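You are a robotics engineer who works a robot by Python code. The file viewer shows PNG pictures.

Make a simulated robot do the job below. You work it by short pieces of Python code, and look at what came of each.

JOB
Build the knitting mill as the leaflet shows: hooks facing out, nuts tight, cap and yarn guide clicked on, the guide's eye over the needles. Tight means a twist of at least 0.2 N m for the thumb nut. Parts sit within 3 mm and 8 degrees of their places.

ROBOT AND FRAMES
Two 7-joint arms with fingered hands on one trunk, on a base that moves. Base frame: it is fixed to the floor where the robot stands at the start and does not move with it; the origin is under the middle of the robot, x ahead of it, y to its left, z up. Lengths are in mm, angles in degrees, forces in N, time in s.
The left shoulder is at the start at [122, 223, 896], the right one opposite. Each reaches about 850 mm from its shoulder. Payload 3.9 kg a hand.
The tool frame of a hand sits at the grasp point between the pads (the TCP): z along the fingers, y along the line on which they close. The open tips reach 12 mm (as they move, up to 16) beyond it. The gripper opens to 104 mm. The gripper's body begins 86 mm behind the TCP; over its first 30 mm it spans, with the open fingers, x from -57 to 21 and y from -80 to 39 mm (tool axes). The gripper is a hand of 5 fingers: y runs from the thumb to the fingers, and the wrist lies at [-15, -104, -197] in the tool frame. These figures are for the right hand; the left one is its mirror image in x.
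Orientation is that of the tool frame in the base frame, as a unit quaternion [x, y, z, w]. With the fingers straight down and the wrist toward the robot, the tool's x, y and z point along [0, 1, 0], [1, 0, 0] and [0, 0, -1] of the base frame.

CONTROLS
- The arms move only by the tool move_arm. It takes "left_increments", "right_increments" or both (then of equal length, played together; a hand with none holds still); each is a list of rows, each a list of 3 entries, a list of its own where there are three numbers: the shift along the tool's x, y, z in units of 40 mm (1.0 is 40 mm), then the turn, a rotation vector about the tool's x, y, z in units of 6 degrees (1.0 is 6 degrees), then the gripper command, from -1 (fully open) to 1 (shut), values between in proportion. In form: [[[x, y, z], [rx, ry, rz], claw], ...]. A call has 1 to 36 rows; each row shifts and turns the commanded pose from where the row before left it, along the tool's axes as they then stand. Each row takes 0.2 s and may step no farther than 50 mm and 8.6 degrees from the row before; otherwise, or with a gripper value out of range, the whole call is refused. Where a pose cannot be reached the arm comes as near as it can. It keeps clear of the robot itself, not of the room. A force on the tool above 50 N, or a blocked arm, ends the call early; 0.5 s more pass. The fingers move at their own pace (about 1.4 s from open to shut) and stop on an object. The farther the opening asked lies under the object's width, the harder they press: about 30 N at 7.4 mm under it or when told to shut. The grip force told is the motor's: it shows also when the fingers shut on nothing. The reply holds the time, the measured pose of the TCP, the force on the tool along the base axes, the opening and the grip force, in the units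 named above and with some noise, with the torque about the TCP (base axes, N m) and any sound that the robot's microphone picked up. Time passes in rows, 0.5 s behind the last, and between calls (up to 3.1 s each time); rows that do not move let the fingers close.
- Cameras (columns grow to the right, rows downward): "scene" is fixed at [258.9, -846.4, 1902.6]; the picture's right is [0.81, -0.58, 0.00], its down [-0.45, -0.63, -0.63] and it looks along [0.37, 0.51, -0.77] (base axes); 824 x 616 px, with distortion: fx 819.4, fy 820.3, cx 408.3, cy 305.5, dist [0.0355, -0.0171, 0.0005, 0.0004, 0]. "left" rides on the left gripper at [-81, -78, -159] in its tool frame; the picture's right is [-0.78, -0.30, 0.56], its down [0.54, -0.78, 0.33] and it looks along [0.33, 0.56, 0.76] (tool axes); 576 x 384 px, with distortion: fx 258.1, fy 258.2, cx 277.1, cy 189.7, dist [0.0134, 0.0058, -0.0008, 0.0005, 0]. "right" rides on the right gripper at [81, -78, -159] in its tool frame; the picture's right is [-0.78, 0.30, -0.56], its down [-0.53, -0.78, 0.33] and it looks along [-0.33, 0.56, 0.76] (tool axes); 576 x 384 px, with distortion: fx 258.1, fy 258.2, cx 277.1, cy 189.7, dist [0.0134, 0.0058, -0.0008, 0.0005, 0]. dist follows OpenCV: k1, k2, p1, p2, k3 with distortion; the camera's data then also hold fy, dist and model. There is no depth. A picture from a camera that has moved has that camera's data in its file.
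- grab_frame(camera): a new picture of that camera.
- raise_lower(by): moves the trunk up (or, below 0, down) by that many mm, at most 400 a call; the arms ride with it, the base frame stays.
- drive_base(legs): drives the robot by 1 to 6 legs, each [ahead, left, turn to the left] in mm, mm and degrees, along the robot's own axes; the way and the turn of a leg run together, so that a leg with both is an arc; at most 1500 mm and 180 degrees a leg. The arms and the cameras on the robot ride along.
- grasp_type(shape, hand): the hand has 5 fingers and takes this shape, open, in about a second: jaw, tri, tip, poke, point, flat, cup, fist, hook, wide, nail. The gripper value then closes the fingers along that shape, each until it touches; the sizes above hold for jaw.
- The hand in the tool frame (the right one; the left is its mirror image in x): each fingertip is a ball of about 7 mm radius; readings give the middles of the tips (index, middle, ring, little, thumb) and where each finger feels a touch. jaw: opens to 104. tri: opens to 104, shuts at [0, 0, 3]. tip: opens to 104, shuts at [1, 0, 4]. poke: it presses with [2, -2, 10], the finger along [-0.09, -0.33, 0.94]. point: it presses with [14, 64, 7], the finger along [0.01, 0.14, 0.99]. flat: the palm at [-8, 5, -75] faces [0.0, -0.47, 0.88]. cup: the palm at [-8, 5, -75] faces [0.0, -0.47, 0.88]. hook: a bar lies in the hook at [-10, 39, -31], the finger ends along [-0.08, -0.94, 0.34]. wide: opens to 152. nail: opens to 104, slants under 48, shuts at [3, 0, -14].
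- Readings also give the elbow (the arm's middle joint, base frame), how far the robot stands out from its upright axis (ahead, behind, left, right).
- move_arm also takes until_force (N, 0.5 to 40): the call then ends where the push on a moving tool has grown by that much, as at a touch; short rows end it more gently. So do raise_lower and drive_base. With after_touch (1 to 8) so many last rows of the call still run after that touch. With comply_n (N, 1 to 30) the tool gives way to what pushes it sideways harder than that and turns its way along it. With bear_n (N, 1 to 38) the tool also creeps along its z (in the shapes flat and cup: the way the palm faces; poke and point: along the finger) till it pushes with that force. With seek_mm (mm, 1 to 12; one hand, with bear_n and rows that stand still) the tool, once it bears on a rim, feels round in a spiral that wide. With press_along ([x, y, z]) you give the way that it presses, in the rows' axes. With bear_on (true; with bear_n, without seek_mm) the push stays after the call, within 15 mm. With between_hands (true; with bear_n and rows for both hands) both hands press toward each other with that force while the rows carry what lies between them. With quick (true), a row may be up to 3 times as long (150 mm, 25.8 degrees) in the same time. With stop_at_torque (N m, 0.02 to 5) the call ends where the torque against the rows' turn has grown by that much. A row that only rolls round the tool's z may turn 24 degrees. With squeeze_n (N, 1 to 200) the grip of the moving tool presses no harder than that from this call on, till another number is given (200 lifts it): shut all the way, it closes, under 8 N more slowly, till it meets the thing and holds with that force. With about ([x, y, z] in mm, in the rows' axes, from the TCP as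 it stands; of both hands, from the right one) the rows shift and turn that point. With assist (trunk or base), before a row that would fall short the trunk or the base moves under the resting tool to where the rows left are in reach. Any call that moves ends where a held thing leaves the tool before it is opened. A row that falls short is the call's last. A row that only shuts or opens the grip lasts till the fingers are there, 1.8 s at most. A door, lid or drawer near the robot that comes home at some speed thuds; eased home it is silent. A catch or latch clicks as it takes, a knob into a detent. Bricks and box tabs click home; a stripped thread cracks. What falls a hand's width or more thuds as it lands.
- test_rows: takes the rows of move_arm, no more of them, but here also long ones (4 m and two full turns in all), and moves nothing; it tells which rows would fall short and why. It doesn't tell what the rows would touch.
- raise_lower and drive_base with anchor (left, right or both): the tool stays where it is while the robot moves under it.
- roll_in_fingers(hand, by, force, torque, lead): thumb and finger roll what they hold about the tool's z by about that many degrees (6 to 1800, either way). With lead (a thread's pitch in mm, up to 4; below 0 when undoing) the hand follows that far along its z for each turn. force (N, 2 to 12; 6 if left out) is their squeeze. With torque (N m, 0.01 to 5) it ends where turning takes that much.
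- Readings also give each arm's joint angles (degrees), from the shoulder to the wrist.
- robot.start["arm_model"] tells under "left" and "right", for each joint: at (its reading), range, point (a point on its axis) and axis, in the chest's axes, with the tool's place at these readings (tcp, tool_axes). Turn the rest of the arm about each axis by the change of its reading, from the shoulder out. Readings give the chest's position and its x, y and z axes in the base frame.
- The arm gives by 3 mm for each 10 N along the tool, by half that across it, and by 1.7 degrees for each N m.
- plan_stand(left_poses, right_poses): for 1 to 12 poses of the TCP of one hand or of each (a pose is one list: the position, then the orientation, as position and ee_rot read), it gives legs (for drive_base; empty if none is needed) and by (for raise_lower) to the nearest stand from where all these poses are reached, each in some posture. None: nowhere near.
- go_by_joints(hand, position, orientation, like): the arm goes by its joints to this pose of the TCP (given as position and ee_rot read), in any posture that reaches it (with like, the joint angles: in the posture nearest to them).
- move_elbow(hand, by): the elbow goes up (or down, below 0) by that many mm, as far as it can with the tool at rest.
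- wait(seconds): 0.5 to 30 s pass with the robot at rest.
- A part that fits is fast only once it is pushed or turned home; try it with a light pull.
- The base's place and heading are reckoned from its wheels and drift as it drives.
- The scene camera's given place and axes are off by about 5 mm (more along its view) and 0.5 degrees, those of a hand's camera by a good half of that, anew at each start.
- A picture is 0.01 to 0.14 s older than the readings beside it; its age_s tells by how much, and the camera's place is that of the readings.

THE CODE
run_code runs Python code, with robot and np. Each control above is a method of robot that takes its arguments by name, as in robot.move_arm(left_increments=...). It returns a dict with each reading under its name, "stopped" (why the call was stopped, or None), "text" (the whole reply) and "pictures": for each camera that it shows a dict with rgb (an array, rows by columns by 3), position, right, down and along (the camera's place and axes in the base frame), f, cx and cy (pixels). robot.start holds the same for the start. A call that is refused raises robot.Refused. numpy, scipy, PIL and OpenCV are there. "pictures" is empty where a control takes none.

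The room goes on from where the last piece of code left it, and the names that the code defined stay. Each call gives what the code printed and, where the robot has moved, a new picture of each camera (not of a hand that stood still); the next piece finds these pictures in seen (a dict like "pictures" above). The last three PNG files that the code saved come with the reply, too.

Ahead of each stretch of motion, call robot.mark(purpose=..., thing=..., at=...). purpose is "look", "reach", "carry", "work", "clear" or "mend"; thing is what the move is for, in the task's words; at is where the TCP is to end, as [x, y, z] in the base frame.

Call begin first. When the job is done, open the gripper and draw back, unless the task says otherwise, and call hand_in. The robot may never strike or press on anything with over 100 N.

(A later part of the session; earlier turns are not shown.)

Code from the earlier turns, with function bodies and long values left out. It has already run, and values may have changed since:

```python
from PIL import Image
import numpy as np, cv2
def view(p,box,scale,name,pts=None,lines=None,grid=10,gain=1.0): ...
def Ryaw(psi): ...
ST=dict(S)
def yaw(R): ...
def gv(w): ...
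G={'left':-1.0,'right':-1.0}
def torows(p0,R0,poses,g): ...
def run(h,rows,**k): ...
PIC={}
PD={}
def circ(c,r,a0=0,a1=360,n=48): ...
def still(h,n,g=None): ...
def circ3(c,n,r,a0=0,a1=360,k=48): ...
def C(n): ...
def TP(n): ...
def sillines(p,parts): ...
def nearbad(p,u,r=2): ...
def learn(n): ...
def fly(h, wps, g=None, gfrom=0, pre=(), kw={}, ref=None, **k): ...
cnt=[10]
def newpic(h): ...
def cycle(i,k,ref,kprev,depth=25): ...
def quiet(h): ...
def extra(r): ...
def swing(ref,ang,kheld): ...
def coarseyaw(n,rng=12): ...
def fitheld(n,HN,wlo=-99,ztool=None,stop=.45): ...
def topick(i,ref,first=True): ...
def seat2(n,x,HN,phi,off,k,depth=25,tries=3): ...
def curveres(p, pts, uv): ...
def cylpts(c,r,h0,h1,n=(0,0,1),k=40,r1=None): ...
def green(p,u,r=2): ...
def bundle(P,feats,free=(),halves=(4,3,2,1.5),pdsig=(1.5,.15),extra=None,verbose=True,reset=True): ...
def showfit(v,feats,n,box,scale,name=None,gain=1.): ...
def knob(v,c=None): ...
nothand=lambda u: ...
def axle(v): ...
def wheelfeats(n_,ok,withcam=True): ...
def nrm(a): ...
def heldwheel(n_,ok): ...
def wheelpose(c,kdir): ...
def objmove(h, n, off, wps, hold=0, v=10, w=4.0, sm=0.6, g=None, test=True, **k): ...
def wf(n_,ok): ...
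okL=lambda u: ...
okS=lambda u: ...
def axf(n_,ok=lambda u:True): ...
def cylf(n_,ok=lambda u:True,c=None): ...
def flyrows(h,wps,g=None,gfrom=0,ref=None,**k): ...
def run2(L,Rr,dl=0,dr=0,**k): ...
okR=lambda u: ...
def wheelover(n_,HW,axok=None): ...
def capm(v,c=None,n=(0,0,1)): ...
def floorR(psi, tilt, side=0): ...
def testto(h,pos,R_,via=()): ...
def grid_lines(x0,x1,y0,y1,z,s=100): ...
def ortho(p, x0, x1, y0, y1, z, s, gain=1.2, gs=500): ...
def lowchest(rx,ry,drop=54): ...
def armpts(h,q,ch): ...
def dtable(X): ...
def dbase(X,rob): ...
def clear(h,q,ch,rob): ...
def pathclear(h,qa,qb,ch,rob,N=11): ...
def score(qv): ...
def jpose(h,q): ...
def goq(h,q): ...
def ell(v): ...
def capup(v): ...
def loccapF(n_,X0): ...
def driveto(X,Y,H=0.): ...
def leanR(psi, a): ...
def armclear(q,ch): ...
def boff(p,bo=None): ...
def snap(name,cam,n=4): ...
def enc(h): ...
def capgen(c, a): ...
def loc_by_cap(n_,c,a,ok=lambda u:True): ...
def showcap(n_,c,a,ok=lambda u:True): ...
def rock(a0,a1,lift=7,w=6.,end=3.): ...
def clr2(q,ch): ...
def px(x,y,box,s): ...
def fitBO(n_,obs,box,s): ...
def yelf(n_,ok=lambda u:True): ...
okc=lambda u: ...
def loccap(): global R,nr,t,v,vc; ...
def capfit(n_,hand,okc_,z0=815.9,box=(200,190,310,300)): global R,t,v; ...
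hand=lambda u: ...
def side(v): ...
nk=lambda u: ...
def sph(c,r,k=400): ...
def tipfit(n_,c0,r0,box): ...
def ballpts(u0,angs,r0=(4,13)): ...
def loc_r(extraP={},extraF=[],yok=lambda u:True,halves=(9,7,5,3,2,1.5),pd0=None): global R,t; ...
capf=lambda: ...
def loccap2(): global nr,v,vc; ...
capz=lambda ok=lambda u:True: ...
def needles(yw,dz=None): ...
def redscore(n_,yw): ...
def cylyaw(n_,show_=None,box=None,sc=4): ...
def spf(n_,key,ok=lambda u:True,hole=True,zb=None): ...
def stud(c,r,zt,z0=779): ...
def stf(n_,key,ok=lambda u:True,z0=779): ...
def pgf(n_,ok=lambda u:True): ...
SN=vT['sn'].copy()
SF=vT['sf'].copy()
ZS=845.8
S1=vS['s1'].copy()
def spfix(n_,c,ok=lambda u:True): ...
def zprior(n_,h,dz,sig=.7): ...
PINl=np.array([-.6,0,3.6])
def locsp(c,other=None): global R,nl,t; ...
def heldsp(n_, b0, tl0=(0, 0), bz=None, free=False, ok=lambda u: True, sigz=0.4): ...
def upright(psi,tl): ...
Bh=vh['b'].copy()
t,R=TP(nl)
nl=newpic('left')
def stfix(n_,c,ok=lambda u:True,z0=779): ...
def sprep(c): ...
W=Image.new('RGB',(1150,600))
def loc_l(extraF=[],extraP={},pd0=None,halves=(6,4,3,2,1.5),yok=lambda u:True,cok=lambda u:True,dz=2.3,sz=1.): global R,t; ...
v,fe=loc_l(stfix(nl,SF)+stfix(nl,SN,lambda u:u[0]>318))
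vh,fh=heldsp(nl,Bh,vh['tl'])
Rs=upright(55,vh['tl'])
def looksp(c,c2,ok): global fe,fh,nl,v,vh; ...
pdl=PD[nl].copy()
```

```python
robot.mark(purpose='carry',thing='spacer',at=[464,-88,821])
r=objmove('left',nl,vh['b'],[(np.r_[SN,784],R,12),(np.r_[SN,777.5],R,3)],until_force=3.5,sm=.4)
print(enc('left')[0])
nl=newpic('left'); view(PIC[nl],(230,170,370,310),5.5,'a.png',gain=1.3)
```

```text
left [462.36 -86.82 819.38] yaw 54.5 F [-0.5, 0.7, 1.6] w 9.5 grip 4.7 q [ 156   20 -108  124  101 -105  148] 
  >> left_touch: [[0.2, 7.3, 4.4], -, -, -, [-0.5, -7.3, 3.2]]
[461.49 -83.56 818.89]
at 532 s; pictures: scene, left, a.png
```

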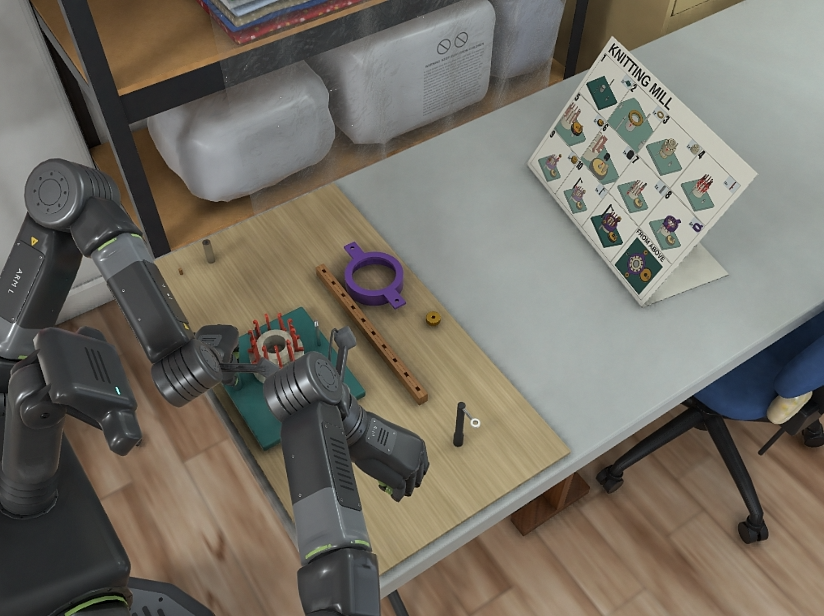

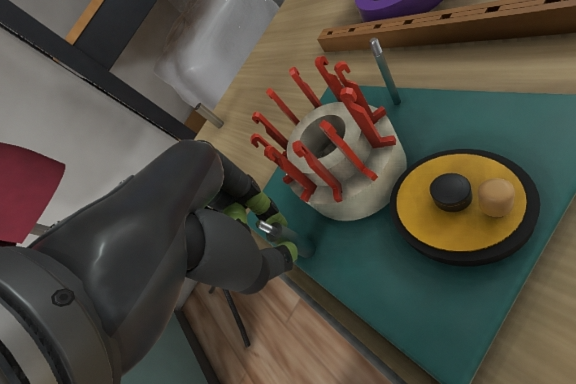

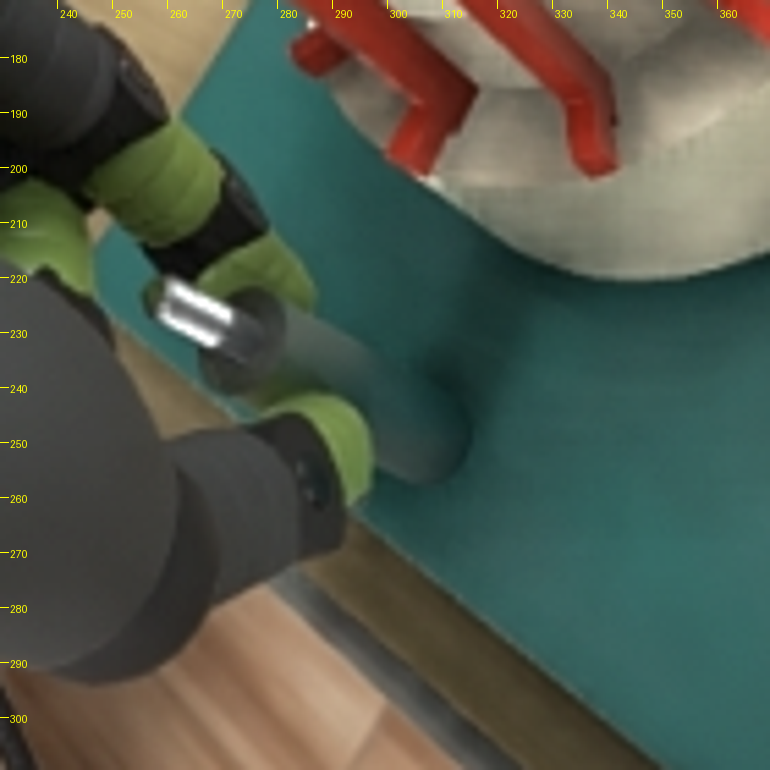

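```python
robot.mark(purpose='clear',thing='spacer',at=[462,-87,890])
r=run('left',still('left',1,gv(26))+still('left',1,gv(26)))
assert ST['left_gripper_width']>22
robot.mark(purpose='reach',thing='spacer',at=[564,207,826])
t,R=enc('left'); t=t+[3.2,-2.7,2.8]; Rg=Ryaw(-25); tp=np.r_[S1,823]-Rg@PINl
r=fly('left',[(t+[0,0,50],R,20),(np.array([470,-50,900.]),Ryaw(48)),(tp+[-12,-30,55],Ryaw(-20)),(tp,Rg,14)],v=36,w=7)
locsp(S1)
```

```text
left [462.37 -86.79 819.  ] yaw 54.5 F [-0.1, 0.2, 0.1] w 25.0 grip 0.1 q [ 156   20 -108  124  101 -105  148] 
  >> left_mean force: [0.18, 0.27, 0.36] | right_mean force: [-0.22, 0.07, 0.0]
left [566.7  200.37 825.13] yaw -25.6 F [-0.1, 0.2, -1.0] w 25.0 grip 0.0 q [137  82 -94  99 100 -72  -6] 
   q 0.0 +- 1.0
   pd l_166 [-3.52  0.06 -1.59  0.33 -0.09 -0.1 ]
   feats [('l_166', 'sp', 72, 0.13)]
[563.96 206.56 827.93] [1.09 0.58 2.92] [-0.  0. -1.] spacer in tool [ 0.71  0.47 26.93]
at 539 s; pictures: scene, left, a.png
```

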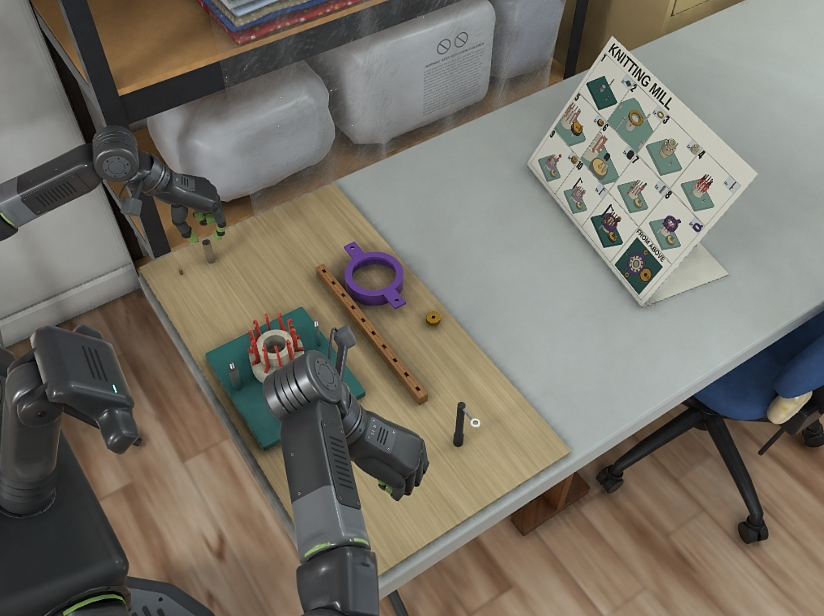

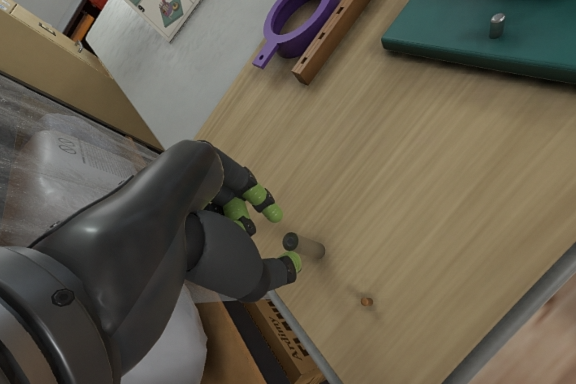

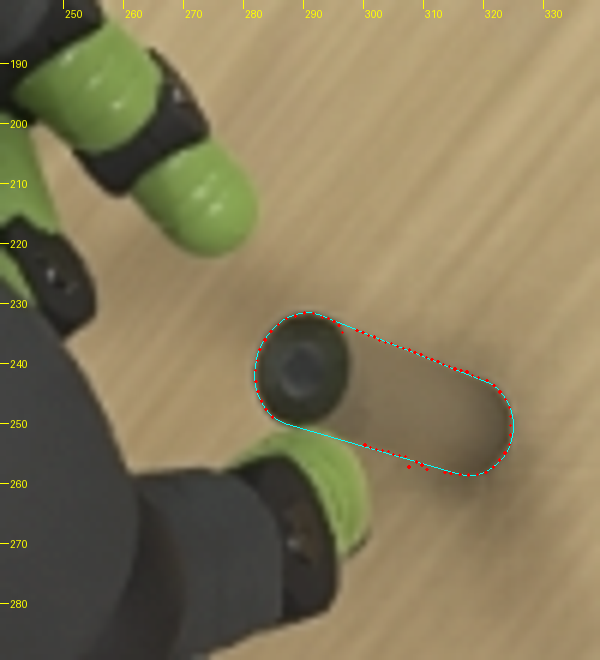

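```python
PINl=np.array([-.5,1.4,3.6]); learn(nl)
robot.mark(purpose='reach',thing='spacer',at=[566,201,803])
r=objmove('left',nl,PINl,[(np.r_[S1,815],Rg,6),(np.r_[S1,801],Rg,6)],hold=1)
locsp(S1)
```

```text
left [567.9  204.44 801.16] yaw -25.6 F [-0.3, -0.1, 0.0] w 25.0 grip 0.0 q [134  83 -94 100 100 -68  -7] 
   q 0.0 +- 1.0
   pd l_167 [-2.88 -2.2  -1.8   0.24  0.01 -0.16]
   feats [('l_167', 'sp', 84, 0.1)]
[566.06 208.41 804.78] [ 1.62 -0.92  3.7 ] [ 0.  0. -1.] spacer in tool [-1.79 -0.84  3.78]
at 540 s; pictures: scene, left, a.png
```

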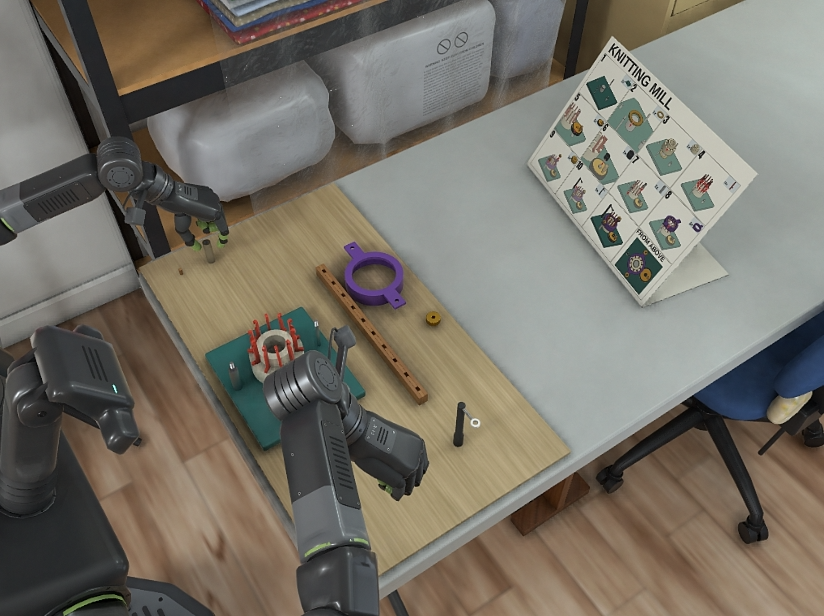

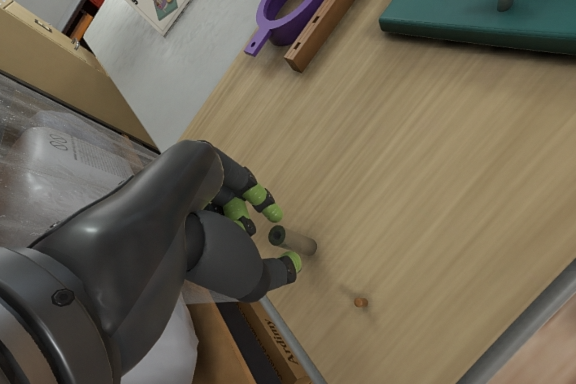

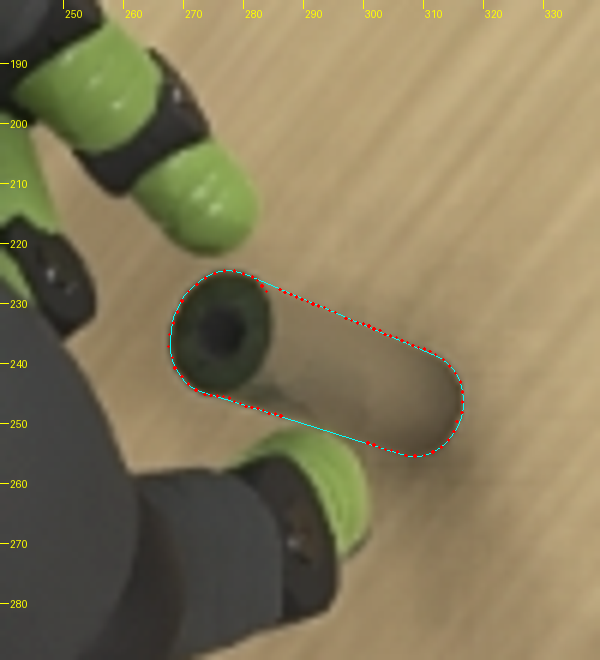

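```python
r=run('left',[[[-1.2/40,-1.6/40,0],[0,0,0],G['left']]]+still('left',1,gv(5))+still('left',2,gv(5)),squeeze_n=5)
nl0=nl; nl=newpic('left'); PD[nl]=PD[nl0].copy(); t,R=TP(nl)
vh,fh=heldsp(nl,R.T@(np.r_[S1,760]-t)); showfit(vh,fh,nl,(240,190,340,290),7,'a.png',gain=1.3)
```

```text
left [565.09 202.6  802.08] yaw -25.6 F [-0.3, 0.4, -0.3] w 12.7 grip 5.4 q [134  83 -94 100 100 -68  -7] 
  >> left_mean force: [0.09, 0.09, 0.01] | left_touch: [[-0.2, 8.1, 2.5], -, -, -, [0.3, -6.0, 2.5]] | right_mean force: [0.28, 0.0, -0.09]
   b [ 0.16  1.08 45.02] +- [0.13 0.15 0.33]
   tl [-0.    0.04] +- [0. 0.]
   feats [('l_168', 'sp', 61, 0.12), ('l_168', 'top', 19, 0.06)]
at 542 s; pictures: scene, left, a.png
```

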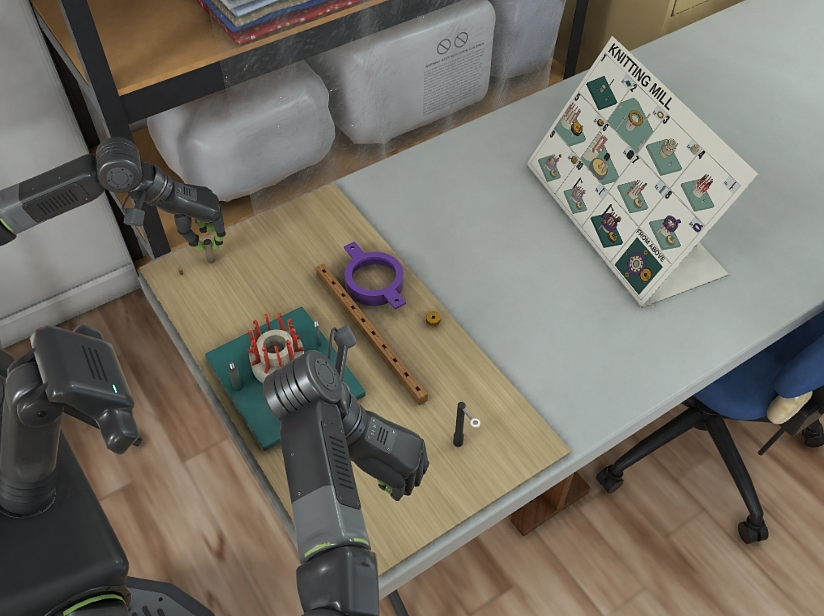

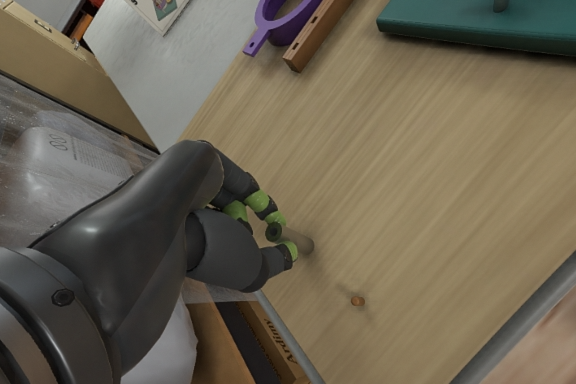

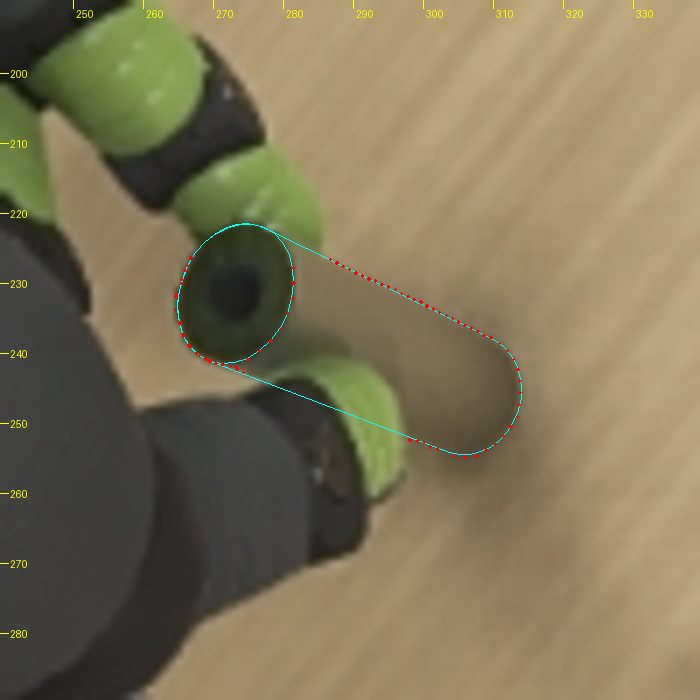

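```python
Bh=vh['b'].copy(); Rs=upright(-75,vh['tl'])
robot.mark(purpose='carry',thing='spacer',at=(np.r_[SF,853]-Rs@Bh).round().tolist())
t,R=TP(nl); b0=t+R@Bh
r=objmove('left',nl,Bh,[(b0+[0,0,20],R,10),(np.array([590,140,835.]),upright(-38,vh['tl'])),(np.r_[SF+[0,15],865],upright(-73,vh['tl'])),(np.r_[SF+[0,-1],853],Rs,10)],v=34,w=6,hold=1)
nl=newpic('left'); print(ST['left_fingertips'])
view(C(nl),(240,100,576,384),3,'a.png',lines=sillines(C(nl),stud(SF,3,ZS))+[circ(np.r_[543.3,-88.1,838.66],18.2,n=50)],gain=1.3,grid=20)
```

```text
left [616.35 -90.89 895.92] yaw -75.4 F [0.3, -0.1, -0.1] w 12.8 grip 4.7 q [134  41 -88  81 124 -73 -31] 
  >> left_touch: [[-1.1, 8.1, 2.3], -, -, -, [0.0, -6.2, 3.2]]
[[-0.9, 13.5, 4.0], [8.7, -3.3, -57.1], [24.8, -5.5, -63.7], [37.1, -7.5, -70.1], [0.5, -11.6, 3.1]]
at 546 s; pictures: scene, left, a.png
```

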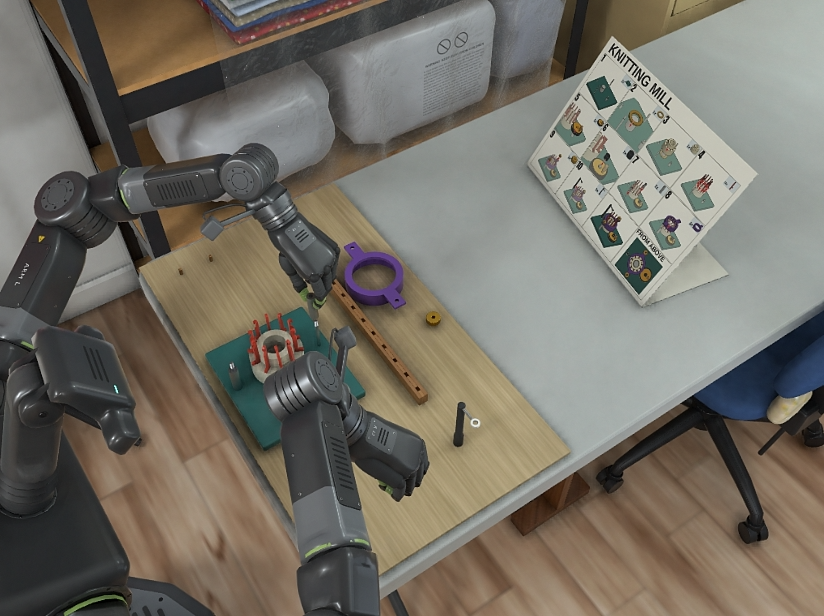

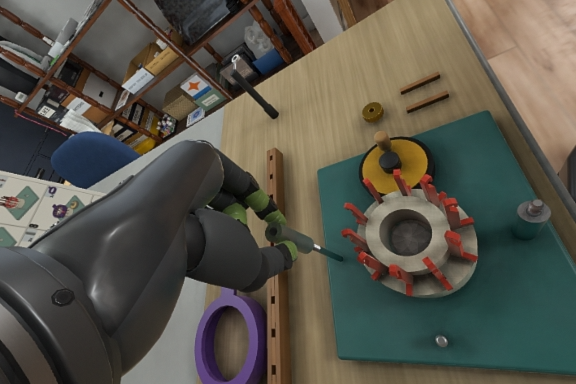

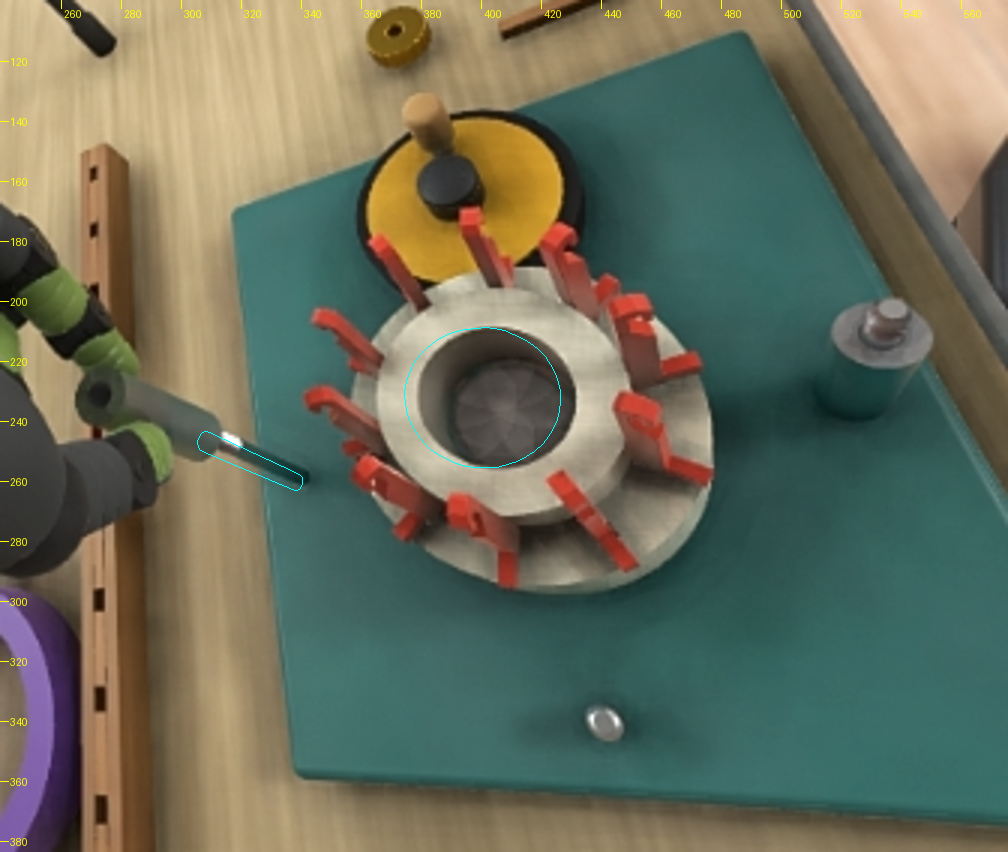

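```python
def spon(n_,c): return [dict(n=n_,kind='c',t='sptop',f=lambda v:circ(np.r_[c,828.5],7.45,n=30),minG=4,half=5,sig=.7)]
def looksp2(new=True):
    global nl,v,vh,fe,fh
    if new: nl=newpic('left')
    v,fe=loc_l(spon(nl,SN)+stfix(nl,SF,lambda u:u[0]>319),pd0=pdl,halves=(8,6,4,3,2,1.5),yok=lambda u:True,dz=2.8); vh,fh=heldsp(nl,np.r_[vh['b'][:2],Bh[2]],vh['tl']); sprep(SF)
    W=Image.new('RGB',(1150,560)); W.paste(showfit(v,fe,nl,(300,110,570,370),2.1,None,gain=1.3),(0,0)); W.paste(showfit({**v,**vh},fh+fe,nl,(255,205,350,285),6,None,gain=1.3),(578,0)); W.save('a.png')
pdl=np.array([-3,0,-1.5,.3,0,0]); looksp2(False)
```

```text
cy [542.74 -87.78] +- [0.12 0.09]
   w [ 539.65 -168.45] +- [0.14 0.19]
   pd l_169 [-5.78 -2.88 -0.73  0.78 -0.54 -0.01]
   feats [('l_169', 'cI', 50, 0.28), ('l_169', 'cB', 48, 0.08), ('l_169', 'yel', 24, 0.28), ('l_169', 'sptop', 29, 0.12), ('l_169', 'st', 57, 0.08)]
tcp [618.95 -86.75 899.21] [ 3.84 -1.14  2.6 ] -74.6 [ 0.   -0.03 -1.  ]
   b [ 0.01  2.07 44.72] +- [0.18 0.19 0.38]
   tl [0.   0.02] +- [0. 0.]
   feats [('l_169', 'sp', 57, 0.11), ('l_169', 'top', 15, 0.15)]
bottom [619.57 -90.3  854.58] off [0.93 0.66] lean deg [0.22 1.08]
at 546 s; pictures: a.png
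```

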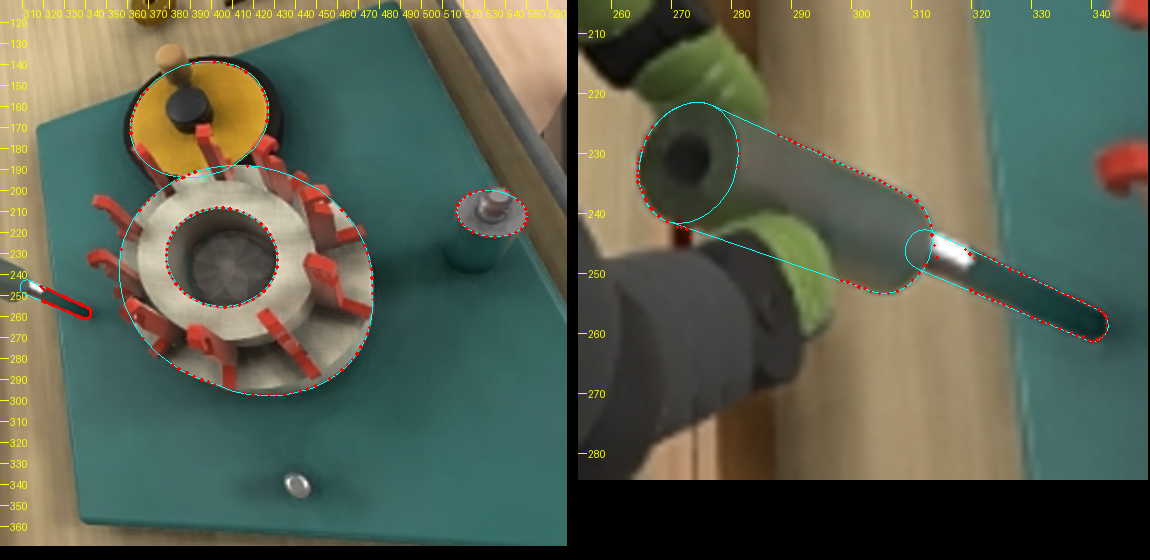

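```python
learn(nl); pdl=PD[nl].copy(); Rs=upright(-75,vh['tl'])
robot.mark(purpose='carry',thing='spacer',at=[616,-92,890])
r=objmove('left',nl,vh['b'],[(np.r_[SF,848.5],Rs,3)],hold=1)
looksp2()
```

```text
left [616.21 -92.78 891.85] yaw -76.2 F [0.2, 0.6, -0.4] w 12.8 grip 5.3 q [134  40 -88  81 124 -74 -32] 
  >> left_touch: [[-1.2, 7.7, 2.9], -, -, -, [-0.4, -5.6, 3.5]]
   cy [542.8  -87.76] +- [0.12 0.09]
   w [ 539.59 -168.47] +- [0.13 0.17]
   pd l_170 [-5.13 -1.35  0.87  0.8  -0.63  0.09]
   feats [('l_170', 'cI', 50, 0.29), ('l_170', 'cB', 54, 0.09), ('l_170', 'yel', 27, 0.26), ('l_170', 'sptop', 28, 0.15), ('l_170', 'st', 51, 0.11)]
tcp [619.25 -88.02 892.82] [ 4.25 -0.92  2.  ] -75.3 [-0.   -0.02 -1.  ]
   b [ 0.07  2.13 44.65] +- [0.18 0.19 0.4 ]
   tl [-0.    0.01] +- [0. 0.]
   feats [('l_170', 'sp', 57, 0.1), ('l_170', 'top', 16, 0.12)]
bottom [619.82 -90.83 848.21] off [1.18 0.14] lean deg [0.23 0.15]
at 547 s; pictures: scene, left, a.png
```

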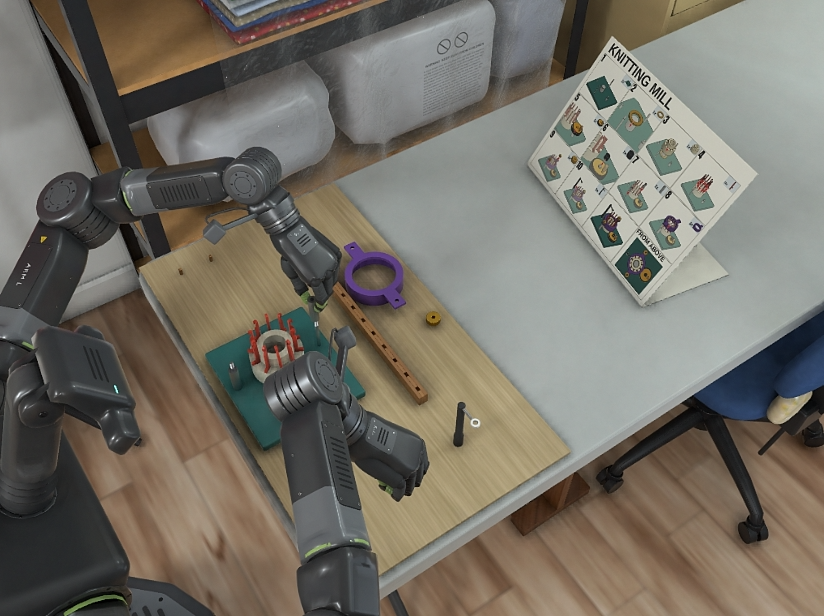

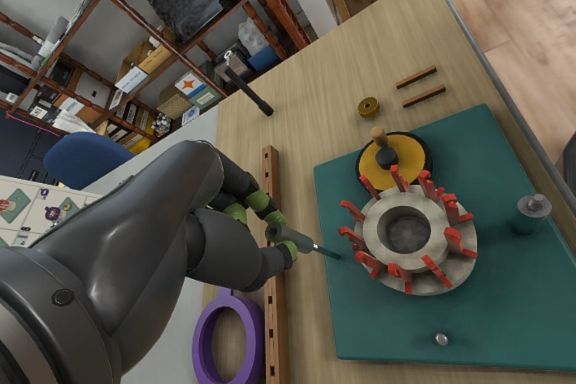

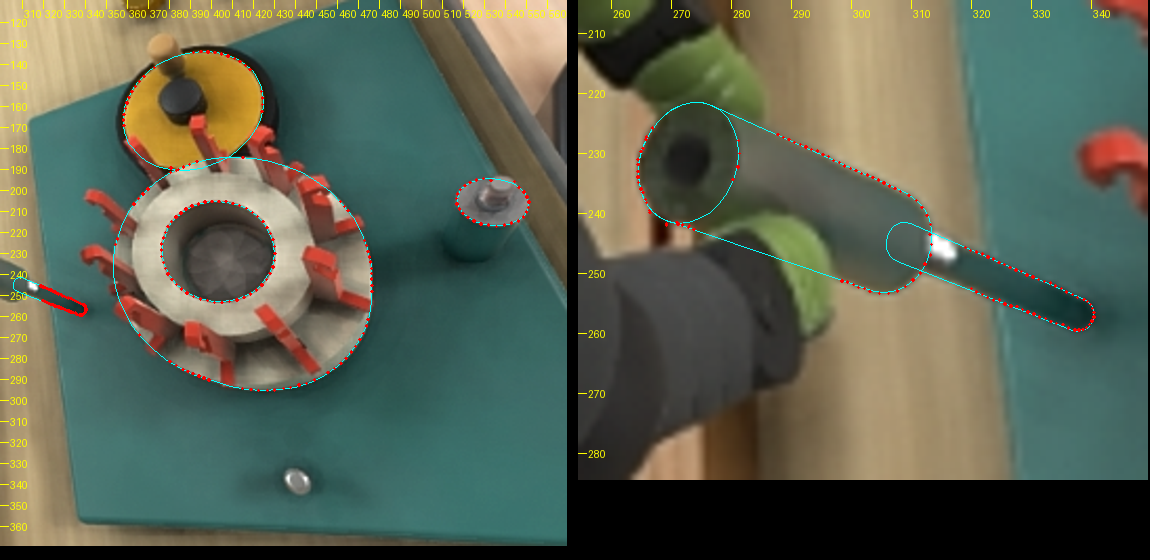

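```python
pdl=PD[nl].copy()
robot.mark(purpose='carry',thing='spacer',at=[615,-93,880])
r=objmove('left',nl,vh['b'],[(np.r_[SF-[.2,0],847.5],R,1.2),(np.r_[SF-[.2,0],838],R,2.5)],hold=1,until_force=2.5,sm=.3)
looksp2()
```

```text
left [613.75 -93.27 887.02] yaw -76.2 F [0.6, -0.3, -0.1] w 12.8 grip 5.2 q [133  40 -88  82 123 -73 -31] stopped in row 6 (left hand): the force on the tool changed by as much as was asked; the commanded pose now lies on the row's line, as far along as the tool got
  >> left_touch: [[-1.8, 8.2, 2.8], -, -, -, [-0.8, -6.0, 2.7]]
   cy [542.7  -87.76] +- [0.1  0.09]
   w [ 539.67 -168.24] +- [0.13 0.19]
   pd l_171 [-5.89 -0.43  1.98  0.74 -0.62  0.11]
   feats [('l_171', 'cI', 50, 0.32), ('l_171', 'cB', 51, 0.12), ('l_171', 'yel', 31, 0.19), ('l_171', 'sptop', 27, 0.13), ('l_171', 'st', 45, 0.07)]
tcp [618.23 -88.5  887.33] [ 4.9  -0.47  1.32] -75.3 [-0.   -0.02 -1.  ]
   b [ 1.21  2.64 42.66] +- [0.25 0.28 0.64]
   tl [-0.02  0.04] +- [0. 0.]
   feats [('l_171', 'sp', 59, 0.13), ('l_171', 'top', 19, 0.17)]
bottom [620.06 -91.45 844.71] off [ 1.42 -0.49] lean deg [-0.74 -1.47]
at 549 s; pictures: scene, left, a.png
```

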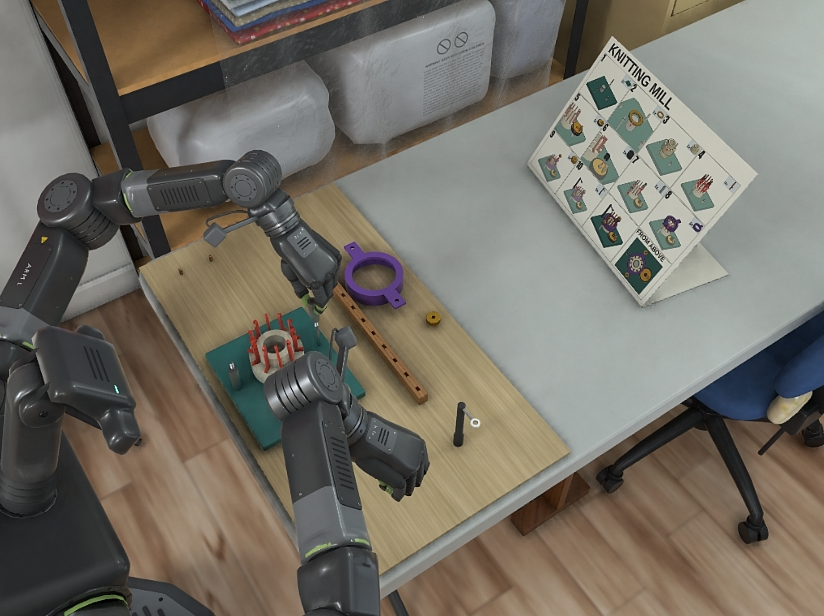

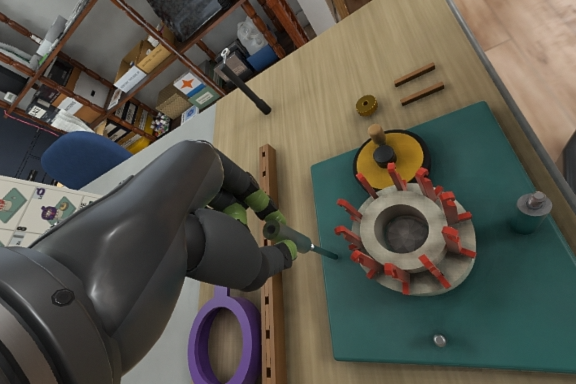

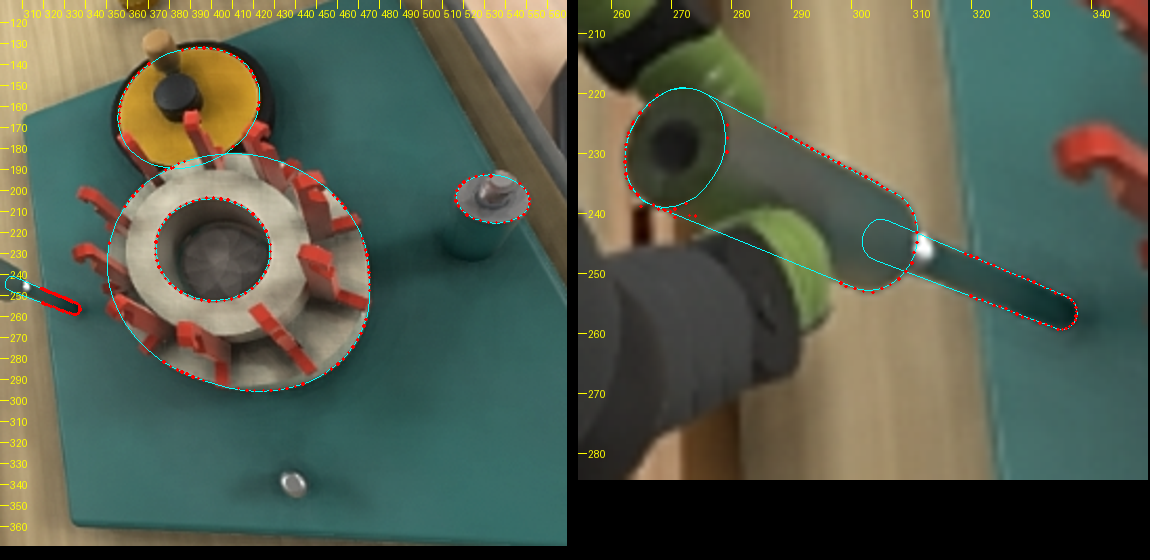

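```python
for zb in (845.8,846.8):
    b=vh['b'].copy(); w=t+R@b; cam=C(nl)['position']; w2=cam+(w-cam)*(zb-cam[2])/(w[2]-cam[2]); print(zb,w2,w2[:2]-SF,R.T@(w2-t))
print(ST['left_wrist_force'], ST['left_fingertips'])
s=snap('s_171','scene',8)
fs=[dict(n='s_171',kind='s',t='sp',f=lambda v:[cylpts(t+R@vh['b']+np.r_[v['d'],1.1],7.45,0,50,R@np.r_[vh['tl'],-1],k=32)],minG=2.,step=.7,ok=lambda u:u[1]>310)]+stfix('s_171',SF,lambda u:u[1]>324)
vv=bundle(dict(d=([0,0],2)),fs,free=['s_171'],halves=(3,2,1.5),pdsig=(2,.02)); showfit(vv,fs,'s_171',(295,290,340,350),12,'a.png',gain=1.4)
```

```text
845.8 [619.5  -91.11 845.8 ] [ 0.86 -0.14] [ 0.75  2.19 41.57]
846.8 [618.99 -90.79 846.8 ] [0.35 0.17] [ 0.33  1.76 40.56]
[0.6, -0.3, -0.1] [[-1.1, 11.5, 3.0], [8.7, -3.3, -57.1], [24.8, -5.5, -63.7], [37.1, -7.5, -70.1], [-0.1, -11.1, 2.9]]
   d [-2.58  2.22] +- [0.81 1.64]
   pd s_171 [-0.56  1.67  0.01  0.    0.    0.  ]
   feats [('s_171', 'sp', 31, 0.17), ('s_171', 'st', 34, 0.43)]
at 549 s; pictures: a.png
```

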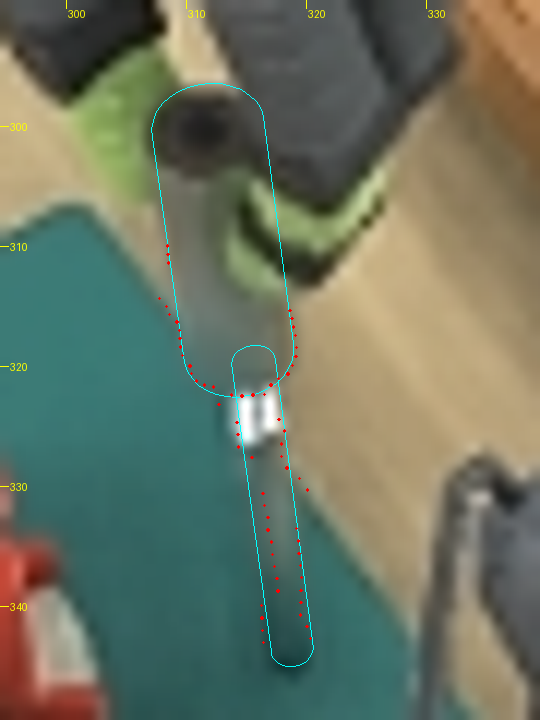

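```python
def ax_(v): a=np.r_[v['tl'],-1.]; return a/np.linalg.norm(a)
body=lambda v:[cylpts(t+R@v['b'],7.45,0,50,R@ax_(v),k=32)]
img=PIC['s_171']['rgb'].astype(float).mean(2)
for row in (314,316,318,320,323,324,325,326,328,332,336,340): print(row,np.round(img[row,307:323]).astype(int))
ff=[dict(n=nl,kind='s',t='sp',f=body,minG=2.,step=1.,ok=lambda u:not(u[0]<298 and u[1]>240) and not (270<u[0]<286 and u[1]<233)),
    dict(n=nl,kind='c',t='top',f=lambda v:circ3(t+R@(v['b']+50*ax_(v)),R@ax_(v),7.45,k=30),minG=3,half=2,ok=lambda u:u[1]<240),
    dict(n='s_171',kind='s',t='sp',f=body,minG=2.,step=.7,ok=lambda u:(u[1]>317 and not 313<u[0]<318) or (u[0]>317 and u[1]>314),sig=.2),
    dict(n='s_171',kind='p',f=lambda v:np.r_[SF,839],uv=np.array([316.0,324.]),sig=np.array([.15,1.]))]
vv=bundle(dict(b=(vh['b'],3),tl=(vh['tl'],.05)),ff,free=['s_171'],halves=(3,2,1.5),pdsig=(2,.02)); w=t+R@vv['b']; print(w,w[:2]-SF)
showfit(vv,ff,'s_171',(295,290,340,350),12,'a.png',gain=1.4)
```

```text
314 [ 71  90  93  83  83  79  75  69  67  81  82  89  87  94 114 120]
316 [ 72  69  78  87  81  82  80  76  73  73  72  72  93 109 110 111]
318 [ 72  72  70  80  76  75  74  75  75  76  78  74  87 104 108 108]
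320 [ 72  71  72  72  73  72  71  72  72  74  76  74  86 101 102 104]
323 [ 70  69  68  69  68  68  61 109 185 117 217  91  93  95  97 100]
324 [ 69  68  68  68  68  68  58 111 213 107 205 111  94  97  98 100]
325 [ 68  68  67  67  67  67  60 112 224 127 179 126  93  96  98  99]
326 [ 68  67  68  66  67  67  61  84 174 118  70  83  95  98 101 100]
328 [ 65  65  65  66  67  66  65  70  76  65  71  84 104  98  96  98]
332 [61 62 62 63 63 63 63 61 62 67 75 83 75 61 78 99]
336 [58 59 59 59 60 61 58 58 58 59 63 70 68 64 65 64]
340 [58 57 58 59 60 61 62 57 56 54 48 53 54 60 62 61]
   b [-0.46  0.78 38.07] +- [0.16 0.18 0.43]
   tl [-0.04  0.02] +- [0. 0.]
   pd s_171 [-0.43  0.1   0.21  0.    0.   -0.  ]
Traceback (most recent call last):
  File "code238", line 10, in <module>
    vv=bundle(dict(b=(vh['b'],3),tl=(vh['tl'],.05)),ff,free=['s_171'],halves=(3,2,1.5),pdsig=(2,.02)); w=t+R@vv['b']; print(w,w[:2]-SF)
  File "code91", line 44, in bundle
    print('   feats',[(F['n'],F.get('t',F['kind']),len(one(F,v,Q)),round(float(np.median(abs(one(F,v,Q))))*F.get('sig',.4),2) if len(one(F,v,Q)) else None) for F in feats])
                                                                   ~~~~~^^^^^^^^^^^^^^^^^^^^^^^^^^^^^^^^^^^^^^^^^^^^^^^^^^^^^
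TypeError: type numpy.ndarray doesn't define __round__ method
at 549 s; pictures: none, as the robot has not moved
```

```python
robot.mark(purpose='mend',thing='spacer',at=[615,-94,888])
t0,R0=enc('left'); r=run('left',torows(t0,R0,[(t0+[.3,-.3,1.8],R0),(t0+[.8,-.8,1.0],R0)],G['left'])+still('left',1))
def both(b0,tl0):
    global nl,v,fe,vv,ff,ns
    nl=newpic('left'); v,fe=loc_l(spon(nl,SN)+stfix(nl,SF,lambda u:u[0]>319),pd0=pdl,halves=(6,4,3,2,1.5),dz=2.8)
    ns='s_%d'%cnt[0]; snap(ns,'scene',8)
    ff=[dict(n=nl,kind='s',t='sp',f=body,minG=2.,step=1.,ok=lambda u:not(u[0]<298 and u[1]>240) and not (270<u[0]<286 and u[1]<233)),
    dict(n=nl,kind='c',t='top',f=lambda v:circ3(t+R@(v['b']+50*ax_(v)),R@ax_(v),7.45,k=30),minG=3,half=2,ok=lambda u:u[1]<240),
    dict(n=ns,kind='s',t='sp',f=body,minG=2.,step=.7,ok=lambda u:(u[1]>316 and not 313<u[0]<318) or (u[0]>317 and u[1]>313),sig=.2),
    dict(n=ns,kind='p',f=lambda v:np.r_[SF,839],uv=np.array([316.0,324.]),sig=.15)]
    vv=bundle(dict(b=(b0,3),tl=(tl0,.05)),ff,free=[ns],halves=(3,2,1.5),pdsig=(2,.02)); w=t+R@vv['b']; print('bottom',w,'off',w[:2]-SF)
    W=Image.new('RGB',(1060,600)); W.paste(showfit(vv,ff,ns,(295,290,340,350),10,None,gain=1.4),(0,0)); W.paste(showfit({**v,**vv},ff+fe,nl,(255,205,350,285),6,None,gain=1.3),(470,0)); W.save('a.png')
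both(np.array([0,1.5,40.]),np.array([-.03,.03]))
```

```text
left [614.32 -93.94 889.04] yaw -76.2 F [-0.4, -0.7, 0.7] w 12.7 grip 4.9 q [133  40 -88  82 123 -73 -31] 
  >> left_touch: [[-1.0, 9.1, 3.1], -, -, -, [0.3, -4.2, 3.5]]
   cy [542.7  -87.72] +- [0.11 0.09]
   w [ 539.62 -168.77] +- [0.13 0.17]
   pd l_172 [-5.28 -1.74  1.77  0.96 -0.54 -0.1 ]
   feats [('l_172', 'cI', 50, 0.31), ('l_172', 'cB', 49, 0.1), ('l_172', 'yel', 30, 0.63), ('l_172', 'sptop', 29, 0.07), ('l_172', 'st', 48, 0.09)]
tcp [618.26 -89.48 889.68] [ 4.63 -0.58  1.97] -75.3 [ 0.   -0.01 -1.  ]
   b [-0.76 -0.41 36.89] +- [0.14 0.16 0.37]
   tl [-0.05  0.06] +- [0. 0.]
   pd s_172 [-0.62 -0.61  0.07 -0.    0.   -0.  ]
   feats [('l_172', 'sp', 56, 0.1), ('l_172', 'top', 18, 0.21), ('s_172', 'sp', 19, 0.08), ('s_172', 'p', 2, 0.36)]
bottom [617.5  -89.79 852.79] off [-1.14  1.18]
at 550 s; pictures: scene, a.png
```

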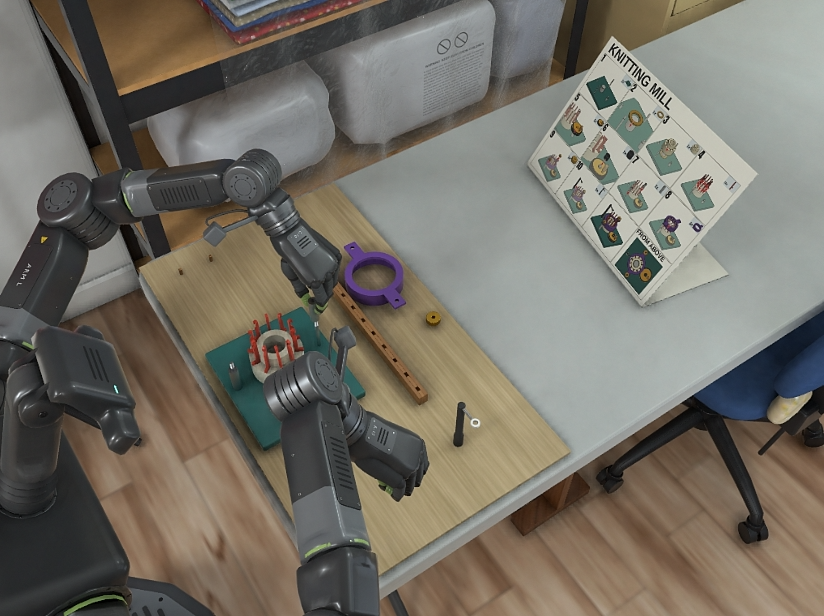

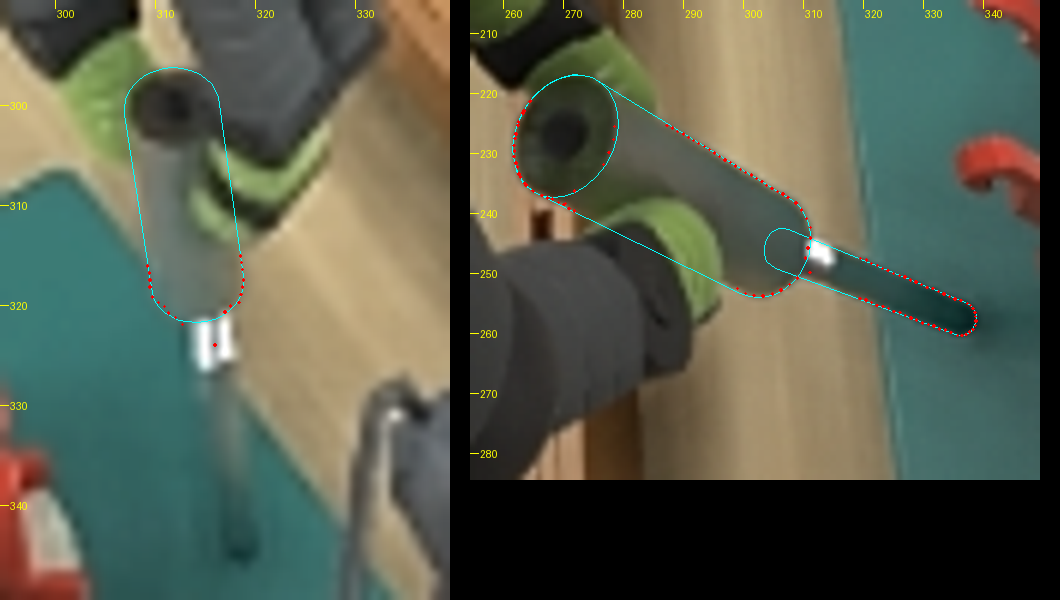

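```python
pdl=PD[nl].copy()
w=t+R@vv['b']; cam=C(nl)['position']; w2=cam+(w-cam)*(850.-cam[2])/(w[2]-cam[2]); bb=R.T@(w2-t); print(w2[:2]-SF,bb)
Rs=upright(-75,vv['tl']*.9)
r=objmove('left',nl,bb,[(w2+[.75,-.9,.7],Rs)],hold=1,w=2.5,sm=.3)
both(vv['b'],vv['tl']); a=R@np.r_[vv['tl'],-1]; print('lean',np.degrees(a[:2]/a[2]))
w=t+R@vv['b']; print('across',(w[:2]-SF)@[.52,.85],'along',(w[:2]-SF)@[.85,-.52])
```

```text
[0.31 0.31] [ 0.42  0.76 39.7 ]
left [616.67 -94.44 889.84] yaw -76.2 F [-0.3, -0.3, 1.4] w 12.7 grip 5.5 q [132  41 -86  80 126 -73 -32] 
  >> left_touch: [[-1.2, 8.4, 3.0], -, -, -, [0.8, -5.0, 3.1]]
   cy [542.63 -87.74] +- [0.12 0.09]
   w [ 539.05 -170.98] +- [0.16 0.26]
   pd l_173 [-3.68 -2.18  1.61  1.16 -0.39 -0.15]
   feats [('l_173', 'cI', 50, 0.23), ('l_173', 'cB', 54, 0.07), ('l_173', 'yel', 26, 0.36), ('l_173', 'sptop', 27, 0.11), ('l_173', 'st', 48, 0.11)]
tcp [619.69 -89.54 889.87] [ 3.75 -0.82  1.45] -75.2 [-0.03 -0.07 -1.  ]
   b [-0.76 -0.52 36.28] +- [0.14 0.15 0.34]
   tl [-0.06  0.06] +- [0. 0.]
   pd s_173 [-0.77 -1.21  0.36 -0.    0.   -0.  ]
   feats [('l_173', 'sp', 56, 0.13), ('l_173', 'top', 15, 0.16), ('s_173', 'sp', 22, 0.08), ('s_173', 'p', 2, 0.16)]
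bottom [617.88 -91.61 853.68] off [-0.76 -0.65]
lean [-1.07 -0.36]
across -0.9474178922038258 along -0.31016427172743755
at 551 s; pictures: scene, a.png
```

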